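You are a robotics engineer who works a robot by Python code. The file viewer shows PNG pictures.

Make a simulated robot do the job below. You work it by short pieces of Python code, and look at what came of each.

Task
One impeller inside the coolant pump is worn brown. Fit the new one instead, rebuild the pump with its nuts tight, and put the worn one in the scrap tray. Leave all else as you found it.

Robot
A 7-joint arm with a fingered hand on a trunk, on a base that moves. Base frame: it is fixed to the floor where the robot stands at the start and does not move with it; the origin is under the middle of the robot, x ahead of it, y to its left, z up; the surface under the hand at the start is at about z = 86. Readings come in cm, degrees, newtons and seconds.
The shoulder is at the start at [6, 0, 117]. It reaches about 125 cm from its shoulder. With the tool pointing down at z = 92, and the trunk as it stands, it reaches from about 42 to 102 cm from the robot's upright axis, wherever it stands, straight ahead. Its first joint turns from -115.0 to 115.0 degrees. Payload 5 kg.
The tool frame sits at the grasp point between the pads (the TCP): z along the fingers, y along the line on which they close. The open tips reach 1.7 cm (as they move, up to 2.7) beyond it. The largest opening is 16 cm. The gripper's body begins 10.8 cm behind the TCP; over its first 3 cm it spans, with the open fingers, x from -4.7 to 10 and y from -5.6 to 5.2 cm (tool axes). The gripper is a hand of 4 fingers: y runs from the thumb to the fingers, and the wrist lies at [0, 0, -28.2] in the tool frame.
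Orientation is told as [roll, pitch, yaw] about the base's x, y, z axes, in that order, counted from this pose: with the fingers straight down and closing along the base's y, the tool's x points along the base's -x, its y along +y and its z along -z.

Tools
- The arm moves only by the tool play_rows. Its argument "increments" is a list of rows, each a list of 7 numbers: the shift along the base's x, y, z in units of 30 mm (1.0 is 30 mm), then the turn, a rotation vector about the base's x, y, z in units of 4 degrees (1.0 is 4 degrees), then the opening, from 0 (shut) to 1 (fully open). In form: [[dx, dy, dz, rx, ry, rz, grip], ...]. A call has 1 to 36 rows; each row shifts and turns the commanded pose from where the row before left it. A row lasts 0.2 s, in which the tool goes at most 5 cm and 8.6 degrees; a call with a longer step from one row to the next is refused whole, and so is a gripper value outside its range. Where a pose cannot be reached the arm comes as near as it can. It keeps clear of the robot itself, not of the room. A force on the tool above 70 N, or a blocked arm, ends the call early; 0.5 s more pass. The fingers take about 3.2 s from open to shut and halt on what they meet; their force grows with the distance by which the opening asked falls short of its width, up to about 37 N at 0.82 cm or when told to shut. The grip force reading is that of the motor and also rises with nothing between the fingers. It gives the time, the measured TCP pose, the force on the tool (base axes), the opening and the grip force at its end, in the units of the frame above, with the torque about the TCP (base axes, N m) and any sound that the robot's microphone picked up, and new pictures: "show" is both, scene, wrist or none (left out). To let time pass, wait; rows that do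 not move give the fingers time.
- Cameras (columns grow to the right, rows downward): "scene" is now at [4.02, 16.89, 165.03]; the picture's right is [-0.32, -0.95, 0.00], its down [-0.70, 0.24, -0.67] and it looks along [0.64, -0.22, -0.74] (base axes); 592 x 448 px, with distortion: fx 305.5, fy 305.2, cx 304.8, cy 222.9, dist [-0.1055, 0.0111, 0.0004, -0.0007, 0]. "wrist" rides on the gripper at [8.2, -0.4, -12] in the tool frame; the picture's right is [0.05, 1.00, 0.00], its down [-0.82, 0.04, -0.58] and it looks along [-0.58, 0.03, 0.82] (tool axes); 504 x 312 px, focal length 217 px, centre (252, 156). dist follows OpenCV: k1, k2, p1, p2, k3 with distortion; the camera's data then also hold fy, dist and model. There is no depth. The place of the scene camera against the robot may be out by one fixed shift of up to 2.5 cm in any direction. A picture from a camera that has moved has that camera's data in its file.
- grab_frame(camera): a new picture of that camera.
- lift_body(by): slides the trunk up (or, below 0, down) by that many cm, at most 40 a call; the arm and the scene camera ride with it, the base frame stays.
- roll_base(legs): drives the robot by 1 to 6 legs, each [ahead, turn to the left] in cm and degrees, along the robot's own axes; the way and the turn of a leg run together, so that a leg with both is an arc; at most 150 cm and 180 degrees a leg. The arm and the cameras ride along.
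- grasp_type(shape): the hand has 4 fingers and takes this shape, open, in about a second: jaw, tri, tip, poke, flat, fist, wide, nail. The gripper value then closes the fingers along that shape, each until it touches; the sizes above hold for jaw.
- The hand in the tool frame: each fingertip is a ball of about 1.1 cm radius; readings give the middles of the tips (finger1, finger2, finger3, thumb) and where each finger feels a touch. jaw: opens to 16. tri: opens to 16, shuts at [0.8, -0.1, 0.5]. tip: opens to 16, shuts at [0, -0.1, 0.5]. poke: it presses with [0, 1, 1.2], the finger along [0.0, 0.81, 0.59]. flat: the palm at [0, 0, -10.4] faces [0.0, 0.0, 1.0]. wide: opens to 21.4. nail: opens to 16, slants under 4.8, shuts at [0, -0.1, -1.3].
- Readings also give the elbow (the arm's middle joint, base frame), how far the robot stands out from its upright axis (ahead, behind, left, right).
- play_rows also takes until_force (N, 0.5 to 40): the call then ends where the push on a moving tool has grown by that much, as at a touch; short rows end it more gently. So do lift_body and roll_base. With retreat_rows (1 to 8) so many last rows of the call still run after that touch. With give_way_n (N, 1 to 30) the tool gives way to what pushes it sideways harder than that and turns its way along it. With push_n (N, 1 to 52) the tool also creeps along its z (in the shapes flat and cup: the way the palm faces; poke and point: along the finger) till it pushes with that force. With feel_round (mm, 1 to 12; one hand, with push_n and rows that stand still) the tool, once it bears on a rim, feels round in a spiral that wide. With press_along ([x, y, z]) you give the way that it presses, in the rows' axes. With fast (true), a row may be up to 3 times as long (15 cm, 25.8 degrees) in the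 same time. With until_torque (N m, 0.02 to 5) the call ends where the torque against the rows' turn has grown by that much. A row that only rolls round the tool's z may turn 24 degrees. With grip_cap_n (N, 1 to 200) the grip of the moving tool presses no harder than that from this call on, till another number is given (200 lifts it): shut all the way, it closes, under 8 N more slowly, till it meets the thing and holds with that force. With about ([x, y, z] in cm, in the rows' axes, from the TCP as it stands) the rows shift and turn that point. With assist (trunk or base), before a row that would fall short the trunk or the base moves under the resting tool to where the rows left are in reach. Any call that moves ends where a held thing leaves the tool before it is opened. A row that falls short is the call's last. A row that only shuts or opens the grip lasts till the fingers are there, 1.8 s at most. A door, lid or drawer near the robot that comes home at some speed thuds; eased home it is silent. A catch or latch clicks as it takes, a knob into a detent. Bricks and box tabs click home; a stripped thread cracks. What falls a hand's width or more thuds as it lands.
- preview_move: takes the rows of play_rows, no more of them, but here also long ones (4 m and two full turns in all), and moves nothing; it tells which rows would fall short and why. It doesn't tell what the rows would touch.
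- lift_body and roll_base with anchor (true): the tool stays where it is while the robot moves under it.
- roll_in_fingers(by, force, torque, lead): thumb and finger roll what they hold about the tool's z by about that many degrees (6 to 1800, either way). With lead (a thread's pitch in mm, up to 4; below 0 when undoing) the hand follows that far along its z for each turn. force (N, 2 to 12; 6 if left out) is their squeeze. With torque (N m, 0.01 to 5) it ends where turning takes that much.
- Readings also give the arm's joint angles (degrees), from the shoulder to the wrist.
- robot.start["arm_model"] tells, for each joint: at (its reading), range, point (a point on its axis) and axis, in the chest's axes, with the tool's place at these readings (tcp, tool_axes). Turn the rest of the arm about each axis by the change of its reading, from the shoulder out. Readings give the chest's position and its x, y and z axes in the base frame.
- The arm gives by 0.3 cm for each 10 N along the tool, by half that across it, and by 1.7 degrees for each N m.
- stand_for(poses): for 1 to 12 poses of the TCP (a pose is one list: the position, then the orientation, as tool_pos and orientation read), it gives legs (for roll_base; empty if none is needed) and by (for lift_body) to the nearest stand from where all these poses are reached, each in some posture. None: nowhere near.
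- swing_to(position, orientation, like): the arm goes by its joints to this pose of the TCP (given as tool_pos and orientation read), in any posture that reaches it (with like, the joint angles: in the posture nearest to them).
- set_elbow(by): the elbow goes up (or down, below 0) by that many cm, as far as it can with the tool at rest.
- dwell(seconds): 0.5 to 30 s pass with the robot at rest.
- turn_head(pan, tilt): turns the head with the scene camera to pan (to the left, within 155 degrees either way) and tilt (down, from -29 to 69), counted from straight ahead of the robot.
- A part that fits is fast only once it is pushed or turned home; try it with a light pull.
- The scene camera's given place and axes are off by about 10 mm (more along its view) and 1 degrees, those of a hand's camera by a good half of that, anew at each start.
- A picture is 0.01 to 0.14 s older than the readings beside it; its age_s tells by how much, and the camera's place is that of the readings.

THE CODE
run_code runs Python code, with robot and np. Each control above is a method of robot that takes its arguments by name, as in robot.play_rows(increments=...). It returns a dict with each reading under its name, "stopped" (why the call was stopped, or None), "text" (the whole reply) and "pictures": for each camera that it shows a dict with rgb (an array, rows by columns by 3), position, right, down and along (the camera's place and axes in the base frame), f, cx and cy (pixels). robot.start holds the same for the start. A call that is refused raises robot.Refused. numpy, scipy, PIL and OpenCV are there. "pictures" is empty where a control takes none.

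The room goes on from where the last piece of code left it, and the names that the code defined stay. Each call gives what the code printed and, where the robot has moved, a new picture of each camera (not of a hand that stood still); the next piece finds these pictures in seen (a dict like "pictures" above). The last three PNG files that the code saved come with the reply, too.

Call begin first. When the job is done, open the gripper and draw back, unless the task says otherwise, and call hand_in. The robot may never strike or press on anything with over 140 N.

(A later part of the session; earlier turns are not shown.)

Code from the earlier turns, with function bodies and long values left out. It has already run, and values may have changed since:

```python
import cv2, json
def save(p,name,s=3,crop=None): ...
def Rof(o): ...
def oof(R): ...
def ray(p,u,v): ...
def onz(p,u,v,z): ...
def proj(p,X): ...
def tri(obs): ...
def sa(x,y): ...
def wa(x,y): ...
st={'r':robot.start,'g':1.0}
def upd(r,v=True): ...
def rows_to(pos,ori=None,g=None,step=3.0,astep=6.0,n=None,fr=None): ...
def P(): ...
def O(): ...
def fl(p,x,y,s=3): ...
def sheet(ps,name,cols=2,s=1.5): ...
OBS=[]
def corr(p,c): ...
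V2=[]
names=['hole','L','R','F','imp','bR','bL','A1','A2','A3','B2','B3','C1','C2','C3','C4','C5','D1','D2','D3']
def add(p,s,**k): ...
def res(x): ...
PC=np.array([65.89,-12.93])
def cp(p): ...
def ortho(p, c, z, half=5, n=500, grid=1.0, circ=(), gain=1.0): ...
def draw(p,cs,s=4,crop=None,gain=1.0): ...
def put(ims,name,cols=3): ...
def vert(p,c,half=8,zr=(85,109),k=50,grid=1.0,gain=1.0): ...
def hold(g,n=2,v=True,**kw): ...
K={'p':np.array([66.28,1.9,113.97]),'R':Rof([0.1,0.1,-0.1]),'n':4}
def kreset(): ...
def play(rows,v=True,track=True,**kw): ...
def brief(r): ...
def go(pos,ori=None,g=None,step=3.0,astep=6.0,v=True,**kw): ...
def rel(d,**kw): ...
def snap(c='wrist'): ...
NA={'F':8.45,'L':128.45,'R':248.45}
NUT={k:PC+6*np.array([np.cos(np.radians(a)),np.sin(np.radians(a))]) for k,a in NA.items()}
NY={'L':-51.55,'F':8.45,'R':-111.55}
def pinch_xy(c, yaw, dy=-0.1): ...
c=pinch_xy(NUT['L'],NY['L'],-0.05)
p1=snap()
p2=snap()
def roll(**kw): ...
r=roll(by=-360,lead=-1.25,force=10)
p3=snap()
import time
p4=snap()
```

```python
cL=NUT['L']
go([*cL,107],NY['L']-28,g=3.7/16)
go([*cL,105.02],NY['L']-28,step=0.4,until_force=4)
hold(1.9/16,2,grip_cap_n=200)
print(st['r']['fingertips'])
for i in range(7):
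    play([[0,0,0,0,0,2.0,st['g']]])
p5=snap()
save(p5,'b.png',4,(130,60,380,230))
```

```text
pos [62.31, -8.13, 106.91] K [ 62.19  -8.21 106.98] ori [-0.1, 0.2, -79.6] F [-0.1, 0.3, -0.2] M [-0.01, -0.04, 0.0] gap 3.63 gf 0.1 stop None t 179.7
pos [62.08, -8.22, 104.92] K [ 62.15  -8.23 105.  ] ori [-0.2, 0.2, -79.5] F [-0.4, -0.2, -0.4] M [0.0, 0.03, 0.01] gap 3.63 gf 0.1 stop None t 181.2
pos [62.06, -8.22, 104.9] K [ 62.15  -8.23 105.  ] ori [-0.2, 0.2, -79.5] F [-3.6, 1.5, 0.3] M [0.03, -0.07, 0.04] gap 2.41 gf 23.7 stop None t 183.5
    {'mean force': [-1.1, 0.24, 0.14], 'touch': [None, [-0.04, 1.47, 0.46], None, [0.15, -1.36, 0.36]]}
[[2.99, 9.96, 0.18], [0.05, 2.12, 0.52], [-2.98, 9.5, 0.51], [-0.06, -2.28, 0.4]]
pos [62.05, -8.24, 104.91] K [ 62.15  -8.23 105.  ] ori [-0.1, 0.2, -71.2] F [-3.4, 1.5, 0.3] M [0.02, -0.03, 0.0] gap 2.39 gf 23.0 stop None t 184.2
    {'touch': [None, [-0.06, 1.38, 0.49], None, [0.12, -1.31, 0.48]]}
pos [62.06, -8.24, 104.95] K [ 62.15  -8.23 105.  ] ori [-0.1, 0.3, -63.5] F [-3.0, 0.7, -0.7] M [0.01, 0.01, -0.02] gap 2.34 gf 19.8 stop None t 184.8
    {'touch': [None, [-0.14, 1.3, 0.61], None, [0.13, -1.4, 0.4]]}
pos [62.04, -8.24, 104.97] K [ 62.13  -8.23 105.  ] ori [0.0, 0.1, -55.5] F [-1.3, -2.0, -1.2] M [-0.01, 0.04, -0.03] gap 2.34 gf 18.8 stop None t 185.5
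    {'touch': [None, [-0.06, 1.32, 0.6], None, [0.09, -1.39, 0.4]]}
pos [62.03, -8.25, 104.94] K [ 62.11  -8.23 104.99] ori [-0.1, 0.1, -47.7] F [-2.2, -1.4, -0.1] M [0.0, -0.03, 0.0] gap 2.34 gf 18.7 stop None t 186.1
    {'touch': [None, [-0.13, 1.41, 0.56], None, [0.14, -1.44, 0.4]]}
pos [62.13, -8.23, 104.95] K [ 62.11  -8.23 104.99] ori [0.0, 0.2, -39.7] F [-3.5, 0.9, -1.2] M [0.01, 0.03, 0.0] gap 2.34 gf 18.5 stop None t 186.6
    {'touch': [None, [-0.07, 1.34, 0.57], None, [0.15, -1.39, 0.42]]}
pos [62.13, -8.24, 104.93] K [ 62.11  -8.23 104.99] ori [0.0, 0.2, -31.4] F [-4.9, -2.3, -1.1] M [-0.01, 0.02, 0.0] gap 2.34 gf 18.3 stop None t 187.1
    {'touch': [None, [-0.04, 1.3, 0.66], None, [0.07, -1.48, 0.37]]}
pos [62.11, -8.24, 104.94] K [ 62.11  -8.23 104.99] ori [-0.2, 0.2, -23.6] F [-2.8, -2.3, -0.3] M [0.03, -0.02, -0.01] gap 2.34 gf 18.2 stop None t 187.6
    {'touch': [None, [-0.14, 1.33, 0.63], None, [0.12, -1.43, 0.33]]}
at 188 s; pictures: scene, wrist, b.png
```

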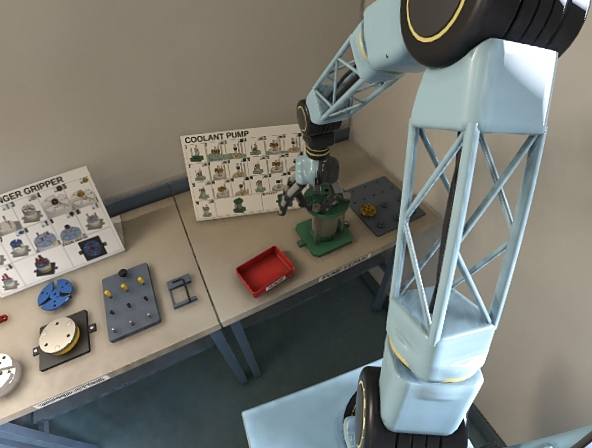

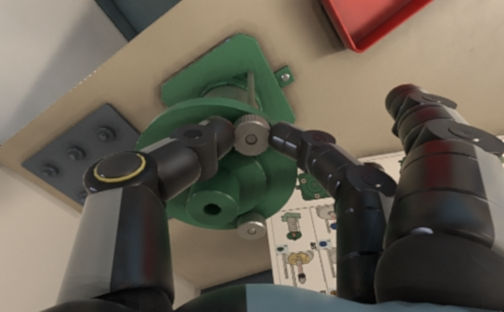

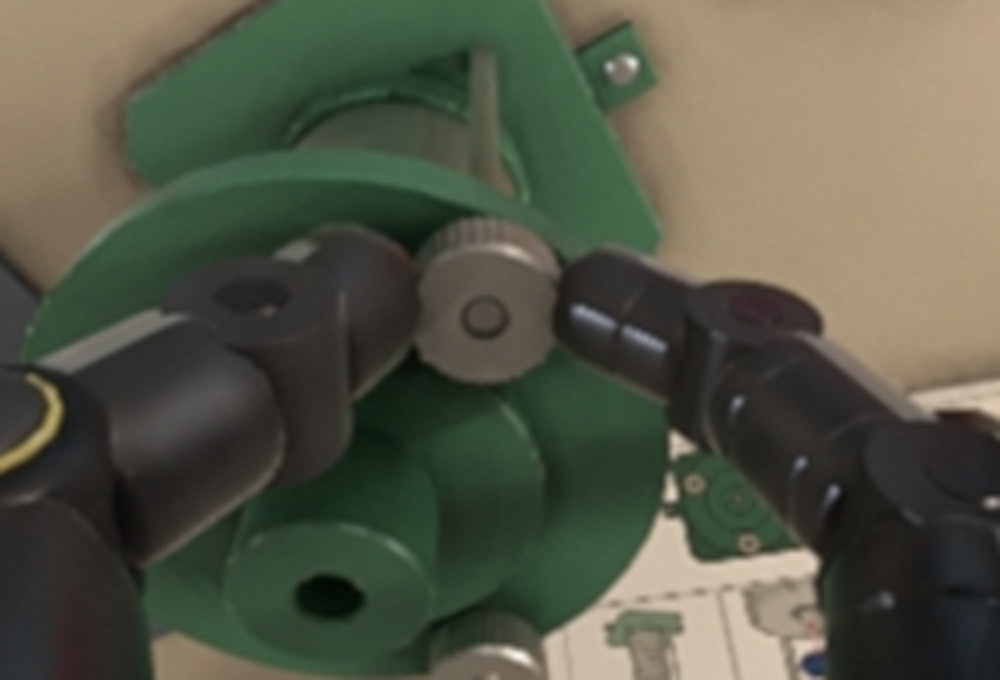

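```python
def ringfind(p,c,z,rad=0.38,half=1.5,search=0.8,w=0.07,sign=1):
    n=int(half*2*50); im=ortho(p,c,z,half,n,grid=0).astype(np.float32).mean(2)
    m=int((rad+4*w)*50)+1; yy,xx=np.mgrid[-m:m+1,-m:m+1]/50; rr=np.hypot(xx,yy)
    k=-np.exp(-((rr-rad)/w)**2/2); msk=(np.abs(rr-rad)<3.5*w); k=(k-k[msk].mean())*msk*sign
    f=cv2.filter2D(im,-1,k.astype(np.float32))
    t=(np.arange(n)+.5)/50-half; f[np.hypot(*np.meshgrid(t,t))>search]=-1e9
    i,j=np.unravel_index(np.argmax(f),f.shape)
    return np.array([c[0]-t[i],c[1]-t[j],z])
def on_axis(p,X,c):
    o=cp(p)['position'];d=X-o
    s_=((np.array(c[:2])-o[:2])@d[:2])/(d[:2]@d[:2]); Y=o+s_*d
    return Y[2],float(np.cross(np.r_[d[:2]/np.linalg.norm(d[:2]),0],np.r_[Y[:2]-c[:2],0])[2])
def nutz(p,k,z0): return on_axis(p,ringfind(p,NUT[k],z0),NUT[k])
for p in [p1,p2,p3,p4,p5]: print(nutz(p,'L',104.8))
def zrow(a,g,dz=0): return [0,0,dz/3,0,0,a/4,g]
def stroke_rows(sw,go_=3.5,gc=2.15,dz=0):
    # hand starts at the end of a stroke: open, swing back, close, turn by sw
    a=sw/3
    return [zrow(0,go_/16)]+[zrow(-a,go_/16)]*3+[zrow(0,go_/16),zrow(0,gc/16)]+[zrow(a,gc/16,dz/3)]*3+[zrow(0,gc/16)]
hold(3.5/16,1)
go([*cL,105.02],NY['L']+25)
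for i in range(14):
    r=play(stroke_rows(50),v=(i%3==0),track=False)
    if r['stopped']: break
    if i%3==1: print(i,nutz(snap(),'L',104.9))
p6=snap();print(nutz(p6,'L',105))
save(p6,'b.png',4,(130,60,380,230))
```

```text
(np.float64(104.71742870327216), -0.03144549781731522)
(np.float64(104.75395389898881), -0.016153517940111637)
(np.float64(104.81509907397506), -0.05041406854928864)
(np.float64(105.16174403011173), 0.012887876868874534)
(np.float64(105.00309616476194), -0.007767879324177604)
pos [62.17, -8.22, 104.98] K [ 62.11  -8.23 104.99] ori [-0.2, 0.2, -23.6] F [0.5, -0.6, 0.4] M [0.0, 0.01, 0.01] gap 3.47 gf 0.1 stop None t 189.9
    {'mean force': [-0.32, -0.03, 0.34]}
pos [62.21, -8.3, 105.02] K [ 62.17  -8.24 105.02] ori [-0.1, -0.3, -26.5] F [-0.1, 0.0, 0.6] M [0.03, 0.0, -0.01] gap 3.53 gf 0.0 stop None t 191.2
pos [62.09, -8.16, 104.95] K [ 62.17  -8.24 105.02] ori [-0.2, -0.1, -26.3] F [-3.5, -0.2, 0.9] M [0.02, -0.03, -0.05] gap 2.39 gf 12.6 stop None t 194.5
    {'touch': [None, [-0.01, 1.36, 0.46], None, [0.05, -1.44, 0.35]]}
1 (np.float64(104.69693621498378), 0.0004398727225692208)
pos [61.95, -8.06, 104.98] K [ 62.17  -8.24 105.02] ori [0.0, 0.0, -26.1] F [-3.4, 1.5, -0.1] M [0.02, 0.01, -0.03] gap 2.35 gf 9.1 stop None t 207.7
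    {'touch': [None, [0.13, 1.14, 0.55], None, [-0.2, -1.45, 0.37]]}
4 (np.float64(104.96280419763823), -0.05983076845328334)
pos [62.06, -8.17, 105.1] K [ 62.17  -8.24 105.02] ori [0.1, 0.1, -26.4] F [-1.5, -1.7, 0.1] M [0.03, 0.0, -0.03] gap 2.55 gf 17.7 stop None t 220.2
    {'touch': [None, [0.07, 1.32, 0.48], None, [-0.08, -1.4, 0.35]]}
7 (np.float64(105.04272935350889), 0.02675442682218271)
pos [62.22, -8.14, 104.96] K [ 62.17  -8.24 105.02] ori [-0.1, 0.1, -26.7] F [-0.8, -1.0, -0.6] M [0.04, 0.0, -0.01] gap 2.39 gf 12.2 stop None t 232.9
    {'touch': [None, [0.09, 1.33, 0.56], None, [-0.19, -1.41, 0.45]]}
10 (np.float64(105.21250689492516), -0.014564737013267033)
pos [62.08, -8.18, 104.91] K [ 62.17  -8.24 105.02] ori [0.2, 0.1, -26.6] F [-1.9, 2.1, 0.3] M [0.02, 0.0, -0.06] gap 2.34 gf 11.6 stop None t 245.2
    {'touch': [None, [0.01, 1.35, 0.59], None, [-0.22, -1.34, 0.37]]}
13 (np.float64(105.19856226054547), 0.0050168901097068265)
(np.float64(105.19632667140671), -0.0009599994512455227)
at 250 s; pictures: scene, wrist, b.png
```

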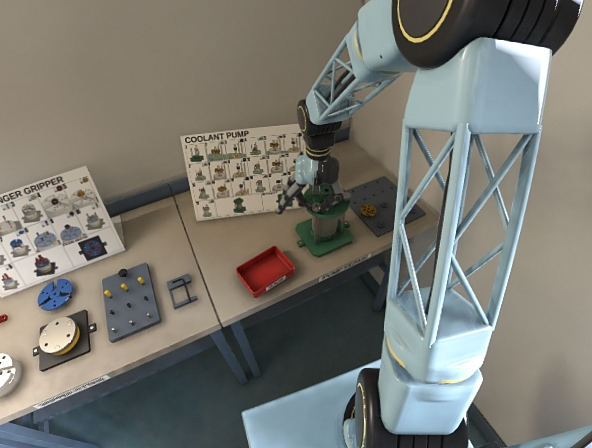

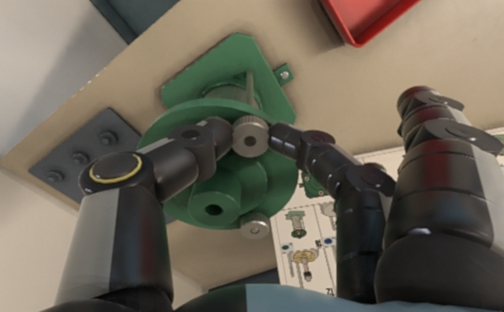

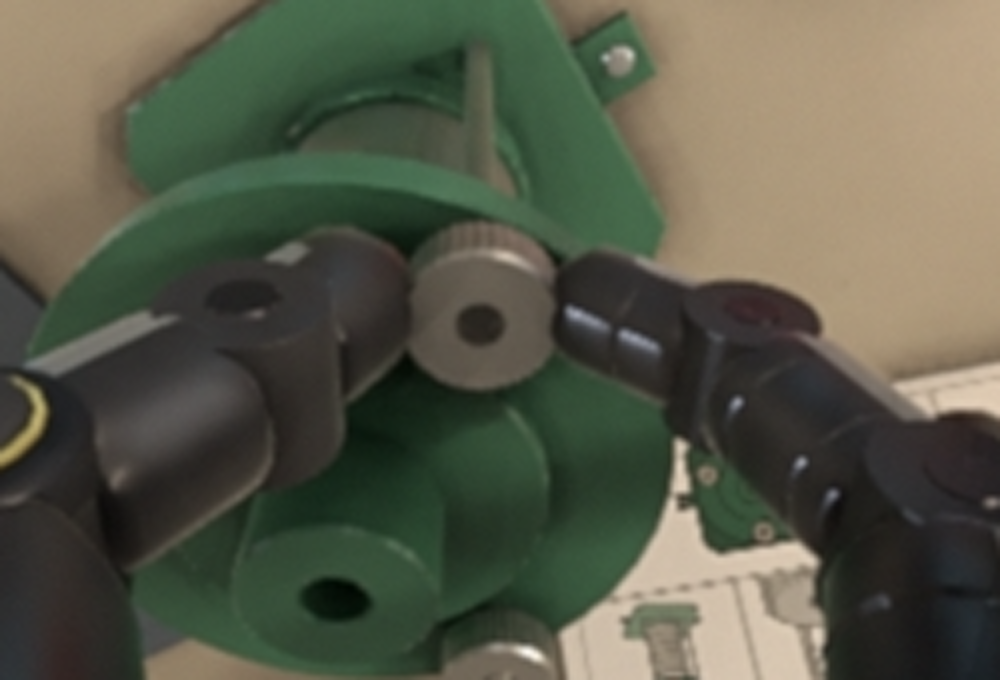

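```python
def discfind(p,c,z,rad=0.42,half=1.6,search=0.9,rout=0.9,sign=1):
    n=int(half*2*50); im=ortho(p,c,z,half,n,grid=0).astype(np.float32).mean(2)
    m=int(rout*50)+1; yy,xx=np.mgrid[-m:m+1,-m:m+1]/50; rr=np.hypot(xx,yy)
    a=rr<rad;b=(rr>=rad)&(rr<rout); k=(b/b.sum()-a/a.sum())*sign
    f=cv2.filter2D(im,-1,k.astype(np.float32))
    t=(np.arange(n)+.5)/50-half; f[np.hypot(*np.meshgrid(t,t))>search]=-1e9
    i,j=np.unravel_index(np.argmax(f),f.shape)
    return np.array([c[0]-t[i],c[1]-t[j],z]),f[i,j]
def nutz(p,k,z0): return on_axis(p,discfind(p,NUT[k],z0,search=0.5,rout=0.8)[0],NUT[k])
NS={'L':{'z':105.15,'n':20}}
def mf(): return np.array(st['r'].get('mean force',st['r']['wrist_force']))
def undo(k,n,sw=50,pull=0.25,rate=0.017):
    s=NS[k]
    for i in range(n):
        zt=max(105.02,s['z']+0.05)
        go_,gc=3.5/16,2.1/16
        d=np.r_[NUT[k],zt]-K['p']; a=sw/3
        back=(NY[k]-sw/2-oof(K['R'])[2])/3
        rows=[zrow(0,go_)]+[[*(d/9),0,0,back/4,go_]]*3+[zrow(0,go_),zrow(0,gc)]+[zrow(a,gc,pull/3)]*3+[zrow(0,gc)]*3
        r=play([list(map(float,q)) for q in rows],v=False,track=False)
        s['n']+=1; s['z']+=rate
        f=mf()
        if r['stopped']: brief(r);return 'stop'
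        if i%4==3 or f[2]>-1.5:
            zz,lat=nutz(snap(),k,s['z'])
            print(k,s['n'],'F',f,'Mz',r['moment'][2],'gap',r['finger_gap'],'z',round(zz,2),round(s['z'],2),'tcp',r['tool_pos'])
            if f[2]>-1.5:
                r=play([zrow(0,gc,0.15)]*2+[zrow(0,gc)]*3,v=False,track=False)
                print('   extra pull',mf())
                if mf()[2]>-1.5: return 'free'
            else: s['z']+=0.4*(zz-s['z'])
    return 'more'
t0=time.time()
print(undo('L',24),time.time()-t0)
save(snap(),'b.png',4,(130,60,380,230))
```

```text
L 24 F [-3.23 -1.53 -5.24] Mz -0.04 gap 2.46 z 105.14 105.22 tcp [62.07, -8.15, 105.19]
L 28 F [-3.05 -0.77 -4.27] Mz -0.03 gap 2.52 z 105.45 105.26 tcp [62.08, -8.22, 105.14]
L 31 F [-1.65 -0.13 -0.29] Mz 0.05 gap 2.43 z 105.84 105.38 tcp [62.2, -8.16, 105.46]
   extra pull [-0.86 -0.01 -0.7 ]
free 45.56654763221741
at 304 s; pictures: scene, wrist, b.png
```

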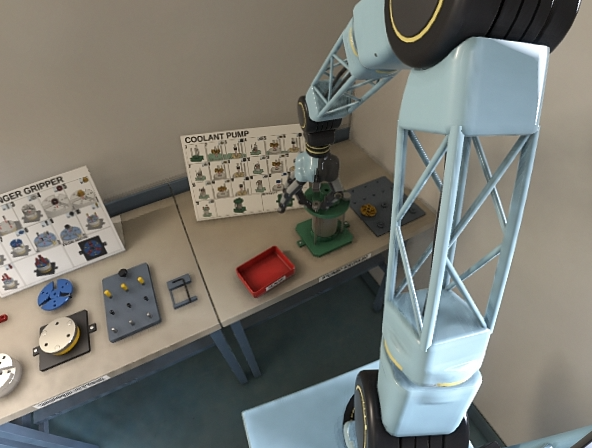

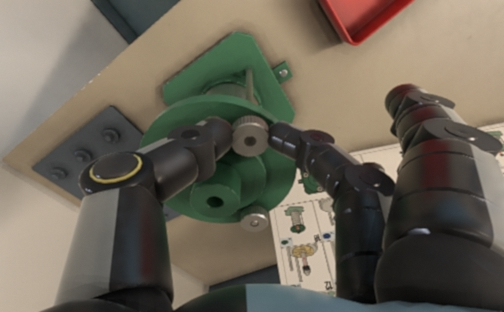

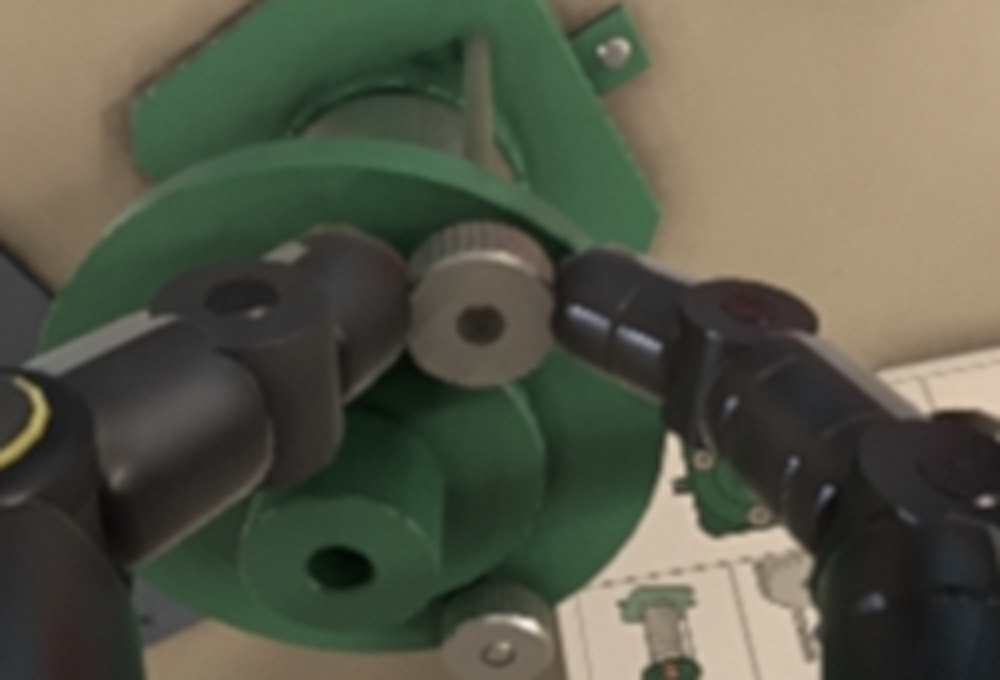

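```python
rel([0,0,2],step=0.3,until_force=6)
pa=snap()
rel([0,0,4])
pb=snap()
put([draw(pa,[],4,(150,30,350,200)),draw(pb,[],4,(150,30,350,200))],'b.png',2)
go([66,6,113],8.45)
pc=snap()
im=ortho(pc,[70,5],86,30,1200,grid=5)
put([im],'a.png',1)
```

```text
pos [62.17, -8.14, 107.77] K [ 62.16  -8.22 107.93] ori [0.2, -0.3, -26.7] F [0.3, 0.5, -1.3] M [-0.01, 0.01, -0.01] gap 2.43 gf 15.3 stop None t 305.4
    {'touch': [None, [-0.21, 1.18, 0.59], None, [-0.12, -1.5, 0.32]]}
pos [62.07, -8.26, 111.76] K [ 62.15  -8.22 111.9 ] ori [0.2, -0.3, -26.7] F [0.1, 0.6, -1.1] M [-0.01, 0.06, -0.02] gap 2.43 gf 15.8 stop None t 306.2
    {'touch': [None, [-0.13, 1.29, 0.58], None, [-0.18, -1.52, 0.3]]}
pos [66.01, 5.98, 112.85] K [ 66.     6.   112.98] ori [-0.2, 0.0, 8.6] F [-0.3, -1.3, -1.2] M [0.02, -0.03, 0.01] gap 2.43 gf 15.4 stop None t 307.9
    {'touch': [None, [-0.25, 1.32, 0.56], None, [-0.08, -1.53, 0.32]]}
at 308 s; pictures: scene, wrist, b.png, a.png
```

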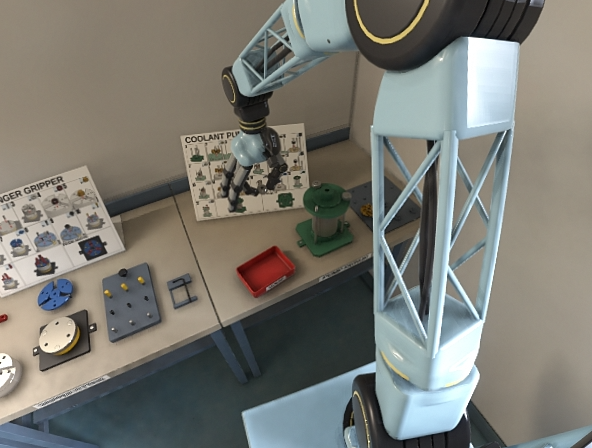

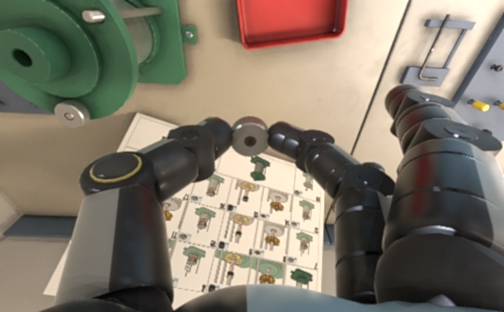

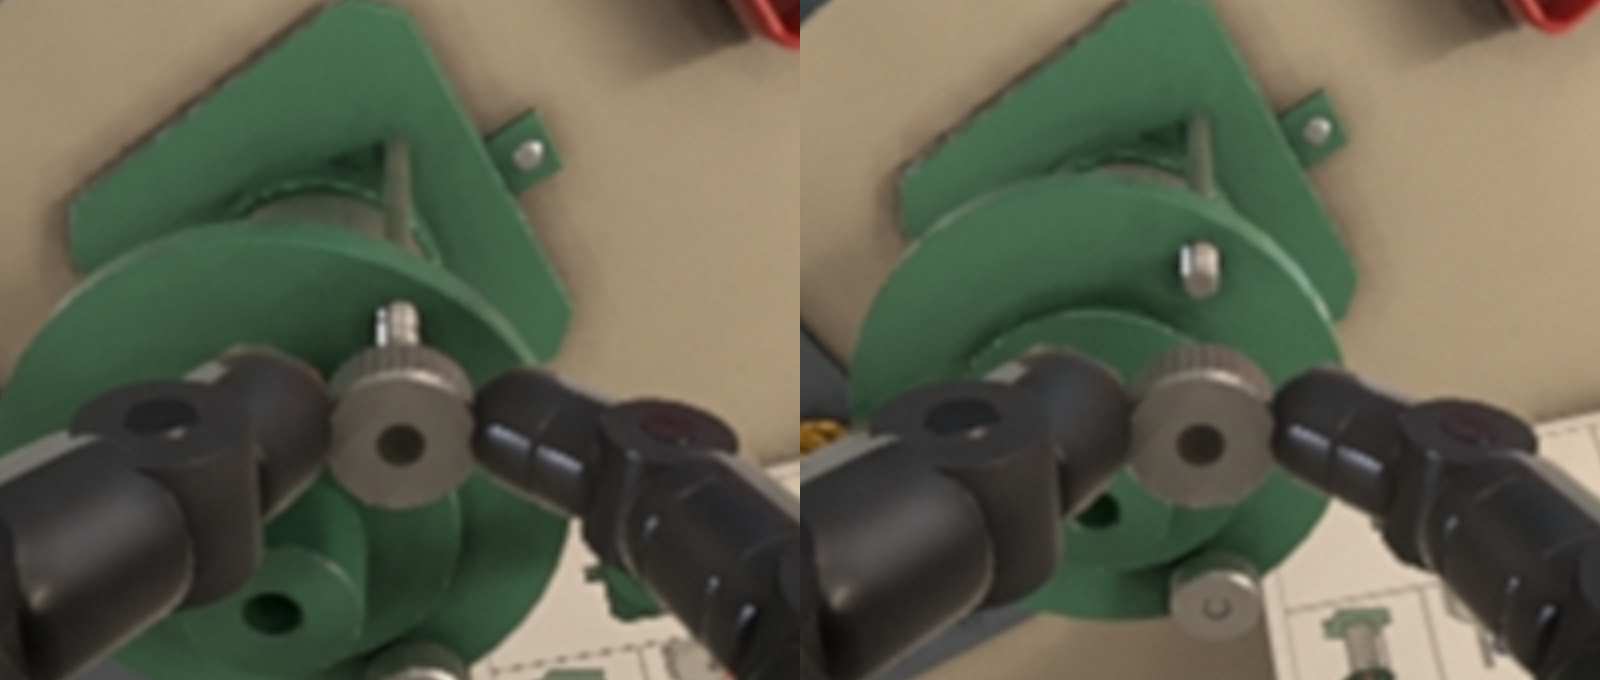

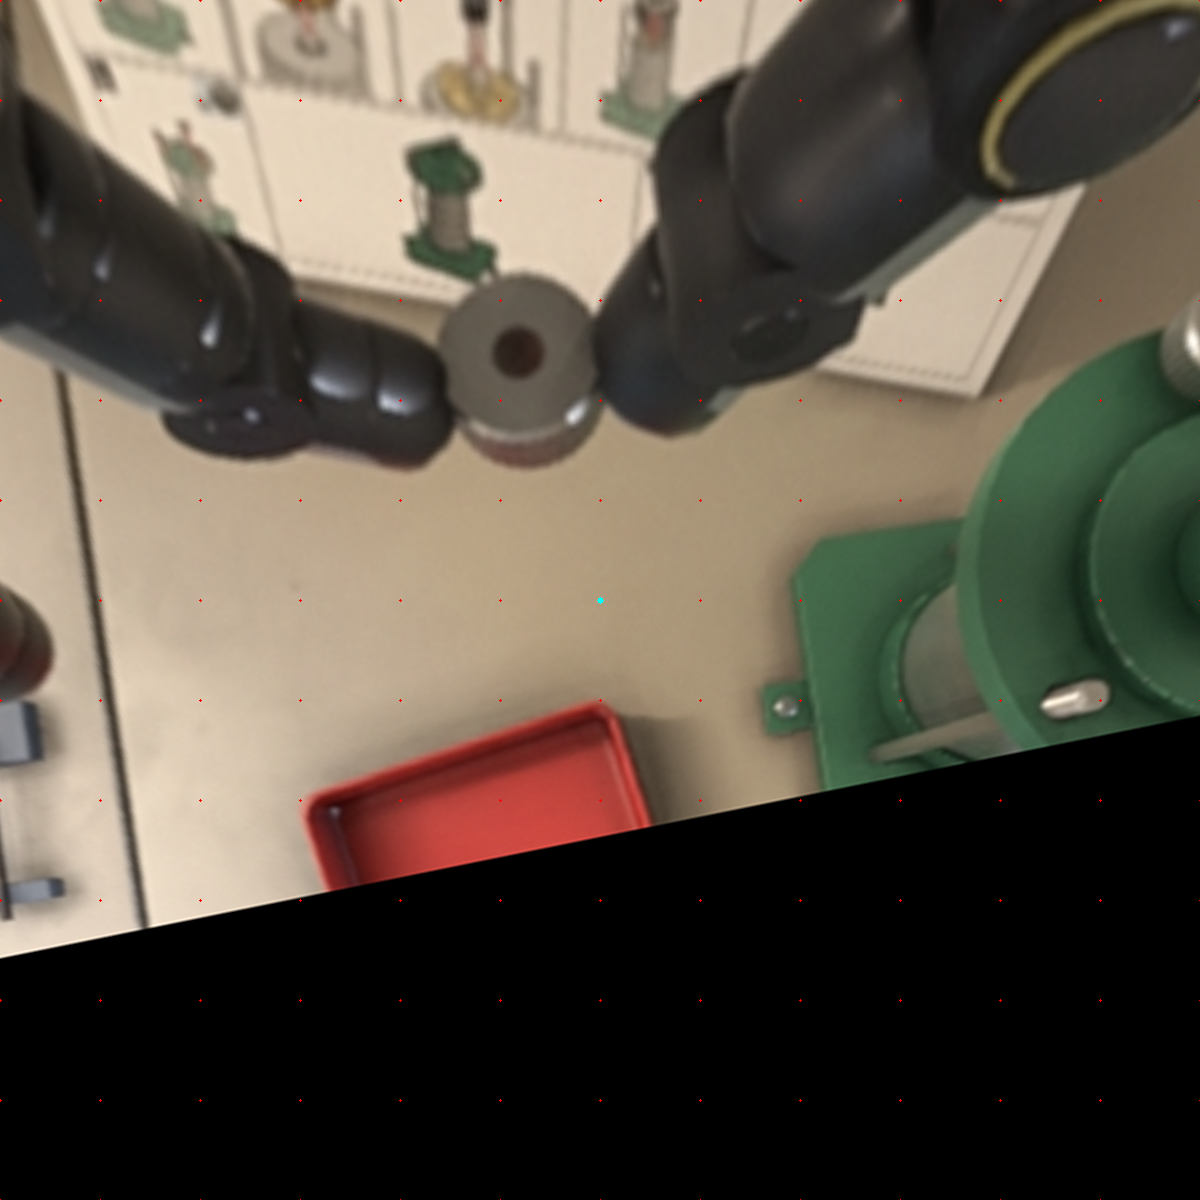

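```python
go([72,-33,113],8.45)
T=[]
for pos,yaw in [([79,-37,96],8.45),([81.5,-33,94],8.45),([80,-36,95],-40),([74,-37,95],8.45),([66,-38,95],8.45),([70,-37,96],45)]:
    go(pos,yaw,v=False); T.append(snap())
put([ortho(p,[73,-38.5],87.3,12.5,500,grid=0,gain=1.8) for p in T],'a.png',3)
```

```text
pos [72.01, -32.95, 112.83] K [ 72.   -32.99 112.97] ori [0.0, 0.0, 8.5] F [-1.1, -0.2, -0.6] M [-0.07, 0.02, -0.02] gap 2.43 gf 15.8 stop None t 311.3
    {'touch': [None, [-0.2, 1.28, 0.7], None, [-0.17, -1.52, 0.53]]}
at 321 s; pictures: scene, wrist, a.png
```

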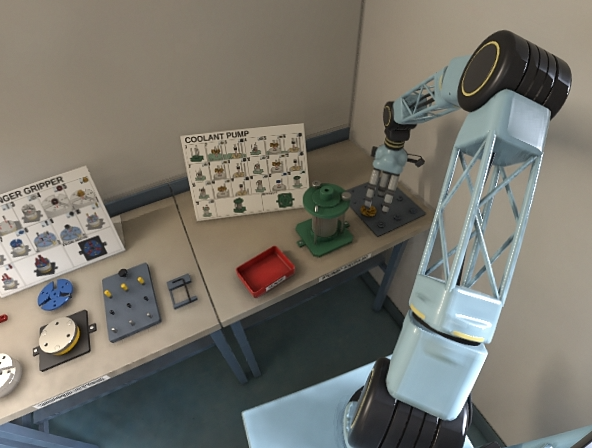

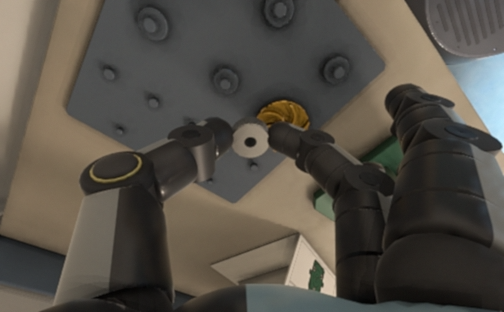

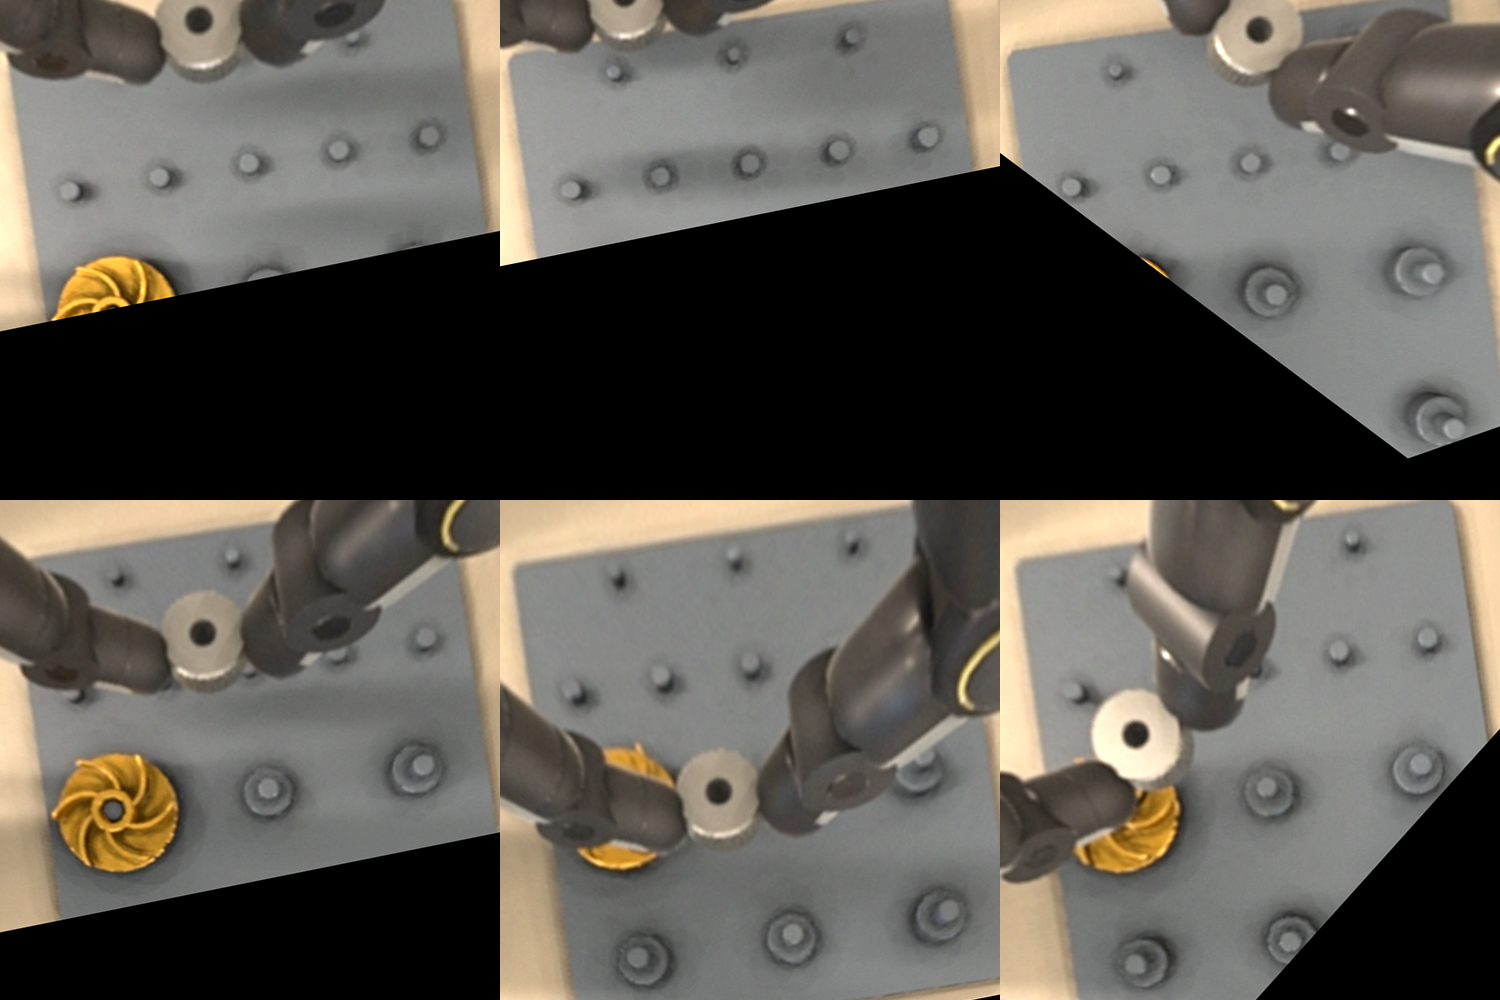

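```python
def pick(i,x,y,z=87.3):
    X=np.array([73+12.5-((y%500)+.5)/20,-38.5+12.5-((x%500)+.5)/20,z]); return X
pk={'C1':{0:(70,190),1:(570,189),2:(1072,186),4:(573,689),5:(1075,690)},
'C2':{0:(159,177),1:(660,176),2:(1160,175),4:(661,676)},
'C3':{0:(248,163),1:(749,163),2:(1250,162),4:(750,662)},
'C4':{0:(339,150),1:(838,150),5:(1338,651)},
'C5':{0:(428,136),1:(927,136),3:(426,637),5:(1427,637)},
'D1':{1:(614,73),2:(1116,70),3:(117,573),4:(617,573)},
'D2':{1:(733,54),3:(232,555),4:(734,555)},
'D3':{1:(852,37),4:(853,538),5:(1352,539)},
'B2':{2:(1276,295),3:(268,789),5:(1267,787)},
'B3':{2:(1432,273),3:(422,765),5:(1420,763)},
'A1':{4:(638,957),5:(1135,964)},'A2':{4:(792,934),5:(1289,941)},'A3':{2:(1454,428),4:(946,911)},'imp':{3:(114,810)}}
PG={}
for n,d in pk.items():
    ob=[]
    for i,(x,y) in d.items():
        X=pick(i,x,y)
        if n!='imp':
            X,_=discfind(T[i],X,87.3,rad=0.3 if n[0]=='D' else 0.48,rout=0.5 if n[0]=='D' else 0.72,search=0.2,sign=-1)
        q=cp(T[i]);ob.append((q,*proj(q,X)[0]))
    ob+=[(cp(p),u,v) for p,j,u,v in OBS if names[j]==n and (p is V2[5] or n in('imp','A1','A2'))]
    PG[n],e=tri(ob);print(n,PG[n],e)
def intool(p,X): return p['R'].T@(X-p['t'])
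for p in [pa,pb]+T:
    X,_=discfind(p,p['t'],p['t'][2]+0.25,search=0.5,rout=0.8); print(intool(p,X))
p=T[3];X,_=discfind(p,p['t'],p['t'][2]+0.25,search=0.5,rout=0.8)
put([ortho(p,X,X[2],2.5,circ=[1.4]),ortho(p2,NUT['L'],104.75,2.5,circ=[1.4])],'a.png',2)
```

```text
C1 [ 76.04 -29.52  87.22] [0.11, 0.02, 0.12, 0.04, 0.05, 0.03]
C2 [ 76.67 -34.01  87.35] [0.06, 0.03, 0.06, 0.02, 0.01]
C3 [ 77.31 -38.47  87.36] [0.04, 0.02, 0.07, 0.02, 0.06]
C4 [ 78.   -42.93  87.3 ] [0.01, 0.03, 0.04, 0.07]
C5 [ 78.67 -47.4   87.29] [0.07, 0.01, 0.09, 0.06, 0.07]
D1 [ 81.91 -31.7   87.28] [0.03, 0.11, 0.09, 0.02, 0.03]
D2 [ 82.73 -37.63  87.34] [0.08, 0.06, 0.02, 0.06]
D3 [ 83.64 -43.57  87.3 ] [0.02, 0.05, 0.07, 0.05]
B2 [ 70.9  -39.41  88.16] [0.03, 0.05, 0.06, 0.07]
B3 [ 71.93 -46.79  88.32] [0.02, 0.07, 0.03, 0.05]
A1 [ 62.36 -33.13  88.03] [0.11, 0.01, 0.06, 0.06, 0.12, 0.06]
A2 [ 63.48 -40.57  87.93] [0.14, 0.08, 0.13, 0.11, 0.01, 0.11]
A3 [ 64.56 -47.77  88.57] [0.09, 0.09, 0.04]
imp [ 69.69 -31.98  88.56] [0.17, 0.06, 0.23, 0.06, 0.18, 0.23, 0.04, 0.09, 0.35, 0.07, 0.26, 0.17, 0.03, 0.09]
[-0.04 -0.01 -0.25]
[-0.04 -0.01 -0.25]
[-0.09 -0.02 -0.25]
[-0.09 -0.   -0.25]
[-0.1  -0.01 -0.25]
[-0.11 -0.01 -0.25]
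[-0.11 -0.01 -0.25]
[-0.11 -0.01 -0.25]
at 321 s; pictures: a.png
```

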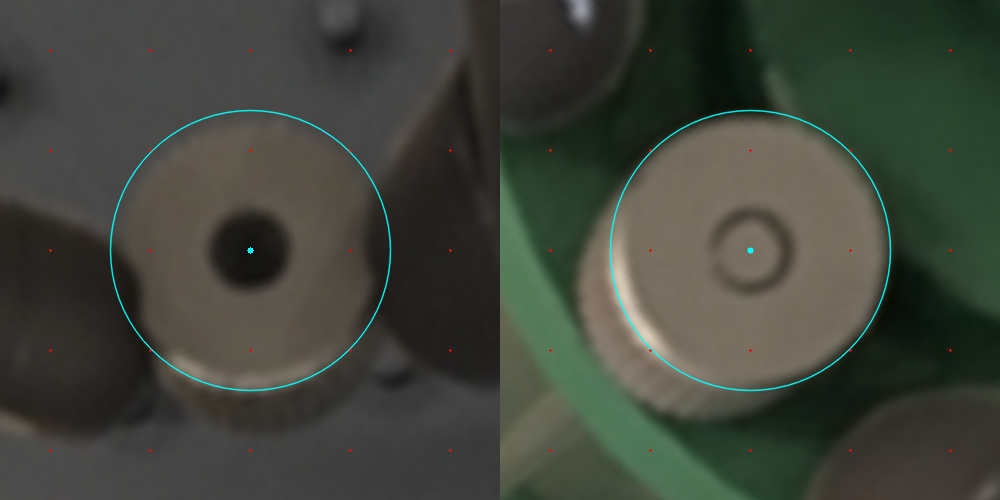

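```python
def sideview(p,x=0,k=40,yr=(-12,14),zr=(-10,3),gain=2.0):
    q=cp(p)
    Y,Z=np.meshgrid(yr[0]+(np.arange(int((yr[1]-yr[0])*k))+.5)/k,zr[0]+(np.arange(int((zr[1]-zr[0])*k))+.5)/k)
    X=np.stack([np.full(Y.size,x),Y.ravel(),Z.ravel()],1)@p['R'].T+p['t']
    uv=proj(q,X).astype(np.float32).reshape(*Y.shape,2)
    im=np.clip(cv2.remap(p['rgb'],uv[...,0],uv[...,1],cv2.INTER_CUBIC)*float(gain),0,255).astype(np.uint8)
    for y in range(yr[0],yr[1]):
        for z in range(zr[0],zr[1]): cv2.circle(im,(int((y-yr[0])*k),int((z-zr[0])*k)),1 if y%5 or z%5 else 3,(255,0,0),-1)
    return im
put([sideview(pc,0,gain=1.3),sideview(pc,1.3,gain=1.3)],'a.png',1)
e1=np.array([np.cos(np.radians(8.45)),np.sin(np.radians(8.45))]);e2=np.array([e1[1],-e1[0]])
D0=np.mean([PG['D%d'%(i+1)][:2]-6*i*e2 for i in range(3)],0);C0=np.mean([PG['C%d'%(i+1)][:2]-4.5*i*e2 for i in range(5)],0)
PEG={**{'D%d'%(i+1):D0+6*i*e2 for i in range(3)},**{'C%d'%(i+1):C0+4.5*i*e2 for i in range(5)}}
B0=np.array([69.76,-31.98]);A0=B0-7.5*e1
for i in range(3): PEG['A%d'%(i+1)]=A0+7.5*i*e2;PEG['B%d'%(i+1)]=B0+7.5*i*e2
print(PEG)
def tcp_for(c,yaw,off):
    return np.array(c[:2])-(Rof([0,0,yaw])@np.array([off[0],off[1],0]))[:2]
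YT=-81.55
c=tcp_for(PEG['D3'],YT,(-0.15,-0.02))
go([*c,96],YT)
go([*c,90.2],YT);pp=snap()
X,_=discfind(pp,PEG['D3'],87.3,rad=0.3,rout=0.5,search=0.3,sign=-1);print(X)
save(pp,'b.png',4,(130,40,380,210))
```

```text
{'D1': array([ 81.88, -31.7 ]), 'D2': array([ 82.76, -37.63]), 'D3': array([ 83.64, -43.57]), 'C1': array([ 76.02, -29.56]), 'C2': array([ 76.68, -34.02]), 'C3': array([ 77.34, -38.47]), 'C4': array([ 78.  , -42.92]), 'C5': array([ 78.66, -47.37]), 'A1': array([ 62.34, -33.08]), 'B1': array([ 69.76, -31.98]), 'A2': array([ 63.44, -40.5 ]), 'B2': array([ 70.86, -39.4 ]), 'A3': array([ 64.55, -47.92]), 'B3': array([ 71.96, -46.82])}
pos [83.6, -43.37, 95.99] K [ 83.64 -43.41  96.  ] ori [-0.1, 0.0, -81.2] F [0.7, -1.0, -1.1] M [0.04, 0.03, -0.02] gap 2.47 gf 7.8 stop None t 326.4
    {'touch': [None, [-0.21, 1.24, 0.66], None, [-0.24, -1.54, 0.44]]}
pos [83.44, -43.44, 90.01] K [ 83.61 -43.42  90.17] ori [-0.1, 0.0, -81.2] F [0.4, 0.1, 0.2] M [0.0, 0.02, -0.01] gap 2.37 gf 10.3 stop None t 327.3
    {'touch': [None, [-0.19, 1.33, 0.61], None, [-0.16, -1.52, 0.47]]}
[ 83.61 -43.78  87.3 ]
at 327 s; pictures: scene, wrist, a.png, b.png
```

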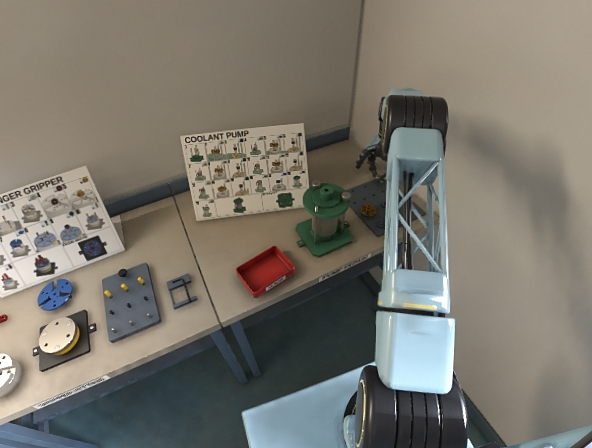

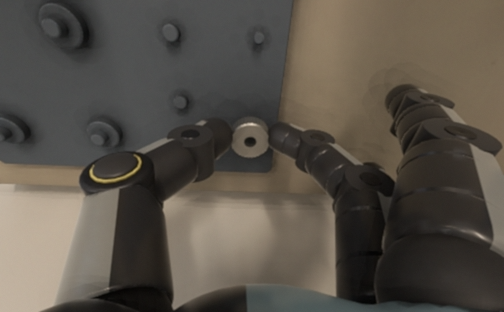

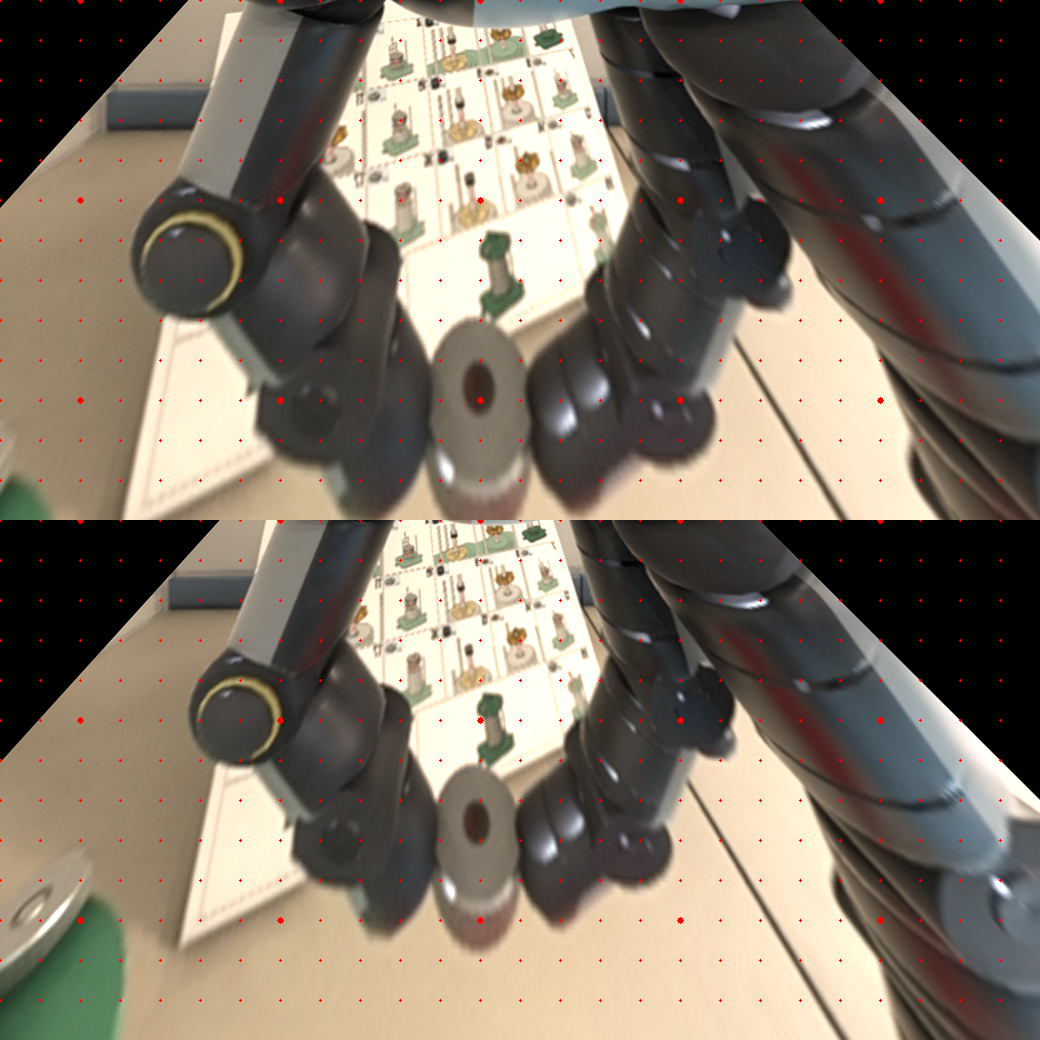

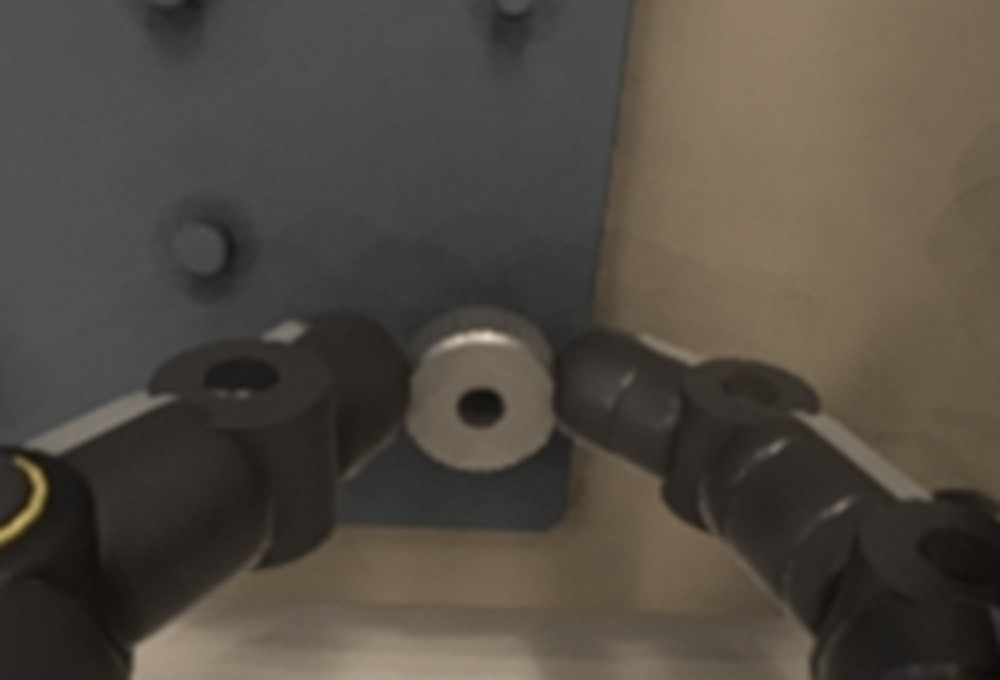

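```python
X,_=discfind(pp,pp['t'],pp['t'][2]+0.05,search=0.6,rout=0.8); off=intool(pp,X);print(off)
c=tcp_for(PEG['D3'],YT,(-0.15,-0.02))
go([*c,89.5],YT)
go([*c,87.9],YT,step=0.1,until_force=3)
pp=snap();save(pp,'b.png',4,(130,40,380,210))
```

```text
[-0.21 -0.02 -0.05]
pos [83.59, -43.34, 89.55] K [ 83.63 -43.4   89.51] ori [0.0, 0.0, -81.2] F [-0.7, 0.0, -1.1] M [-0.01, 0.0, 0.0] gap 2.29 gf 4.7 stop None t 328.1
    {'touch': [None, [-0.22, 1.33, 0.55], None, [-0.16, -1.48, 0.44]]}
pos [83.64, -43.4, 88.62] K [ 83.64 -43.4   88.62] ori [0.0, 0.0, -81.2] F [0.3, 0.6, 0.4] M [0.01, -0.05, -0.01] gap 2.31 gf 6.3 stop stopped in row 15: the force on the tool changed by as much as was asked; the commanded pose now lies on the row's line, as far along as the tool got t 331.5
    {'touch': [None, [-0.24, 1.29, 0.57], None, [-0.2, -1.38, 0.44]], 'stopped in row 15': "the force on the tool changed by as much as was asked; the commanded pose now lies on the row's line, as far along as the tool got"}
at 332 s; pictures: scene, wrist, b.png
```

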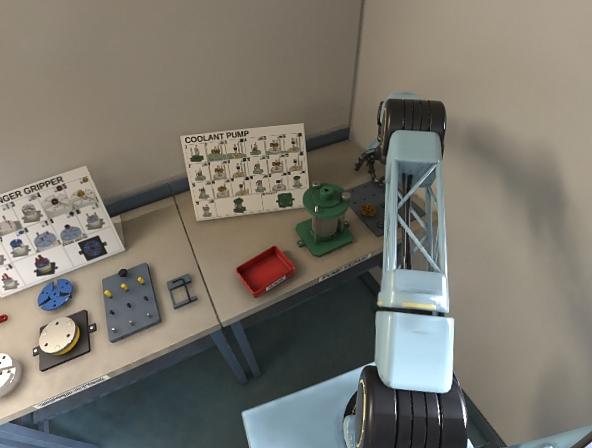

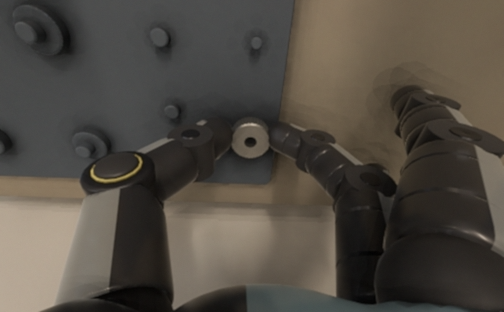

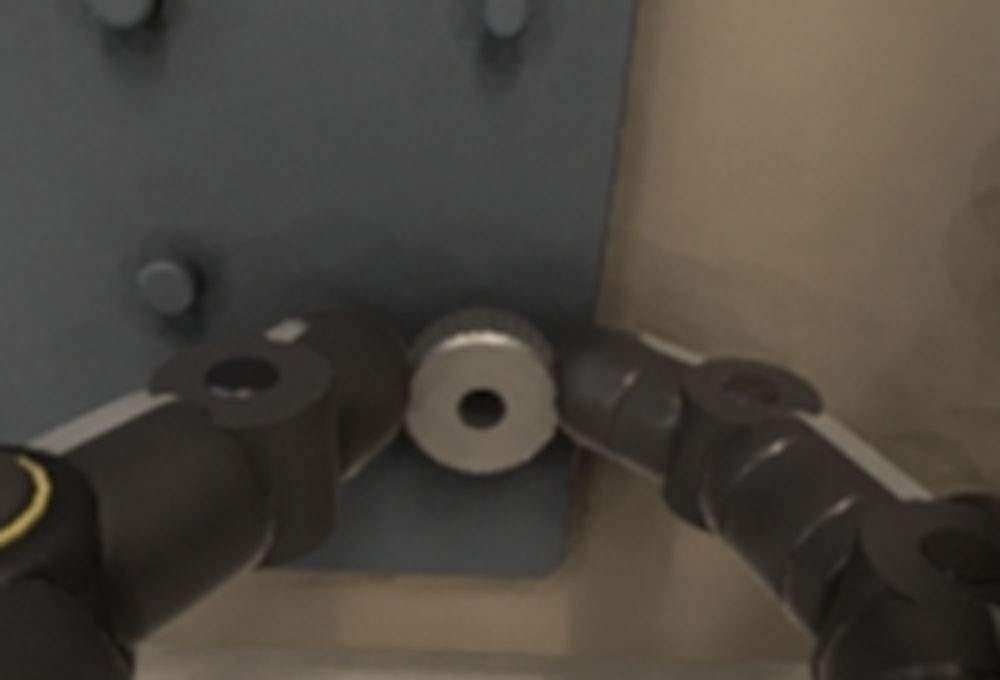

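```python
def feel(dz,n,fmax=5):
    for i in range(n):
        r=play([zrow(0,st['g'],dz)]+[zrow(0,st['g'])]*3,v=False,track=False)
        print(round(K['p'][2],2),r['tool_pos'],mf(),'gap',r['finger_gap'],r['grip_force'],r.get('touch'),r.get('sound',''))
        if abs(mf()[2])>fmax or r['stopped']: break
feel(-0.1,6,4)
pp=snap();save(pp,'b.png',4,(130,40,380,210))
```

```text
88.52 [83.6, -43.27, 88.4] [ 1.09 -0.21  2.41] gap 2.31 12.6 [None, [-0.19, 1.4, 0.74], None, [-0.27, -1.4, 0.3]] 
88.42 [83.6, -43.28, 88.43] [0.63 0.78 3.44] gap 2.25 7.4 [None, [-0.16, 1.53, 0.9], None, [-0.33, -1.47, 0.35]] 
88.32 [83.6, -43.28, 88.43] [0.09 0.68 4.82] gap 2.29 7.1 [None, [-0.16, 1.51, 0.99], None, [-0.35, -1.62, 0.53]]
at 335 s; pictures: scene, wrist, b.png
```

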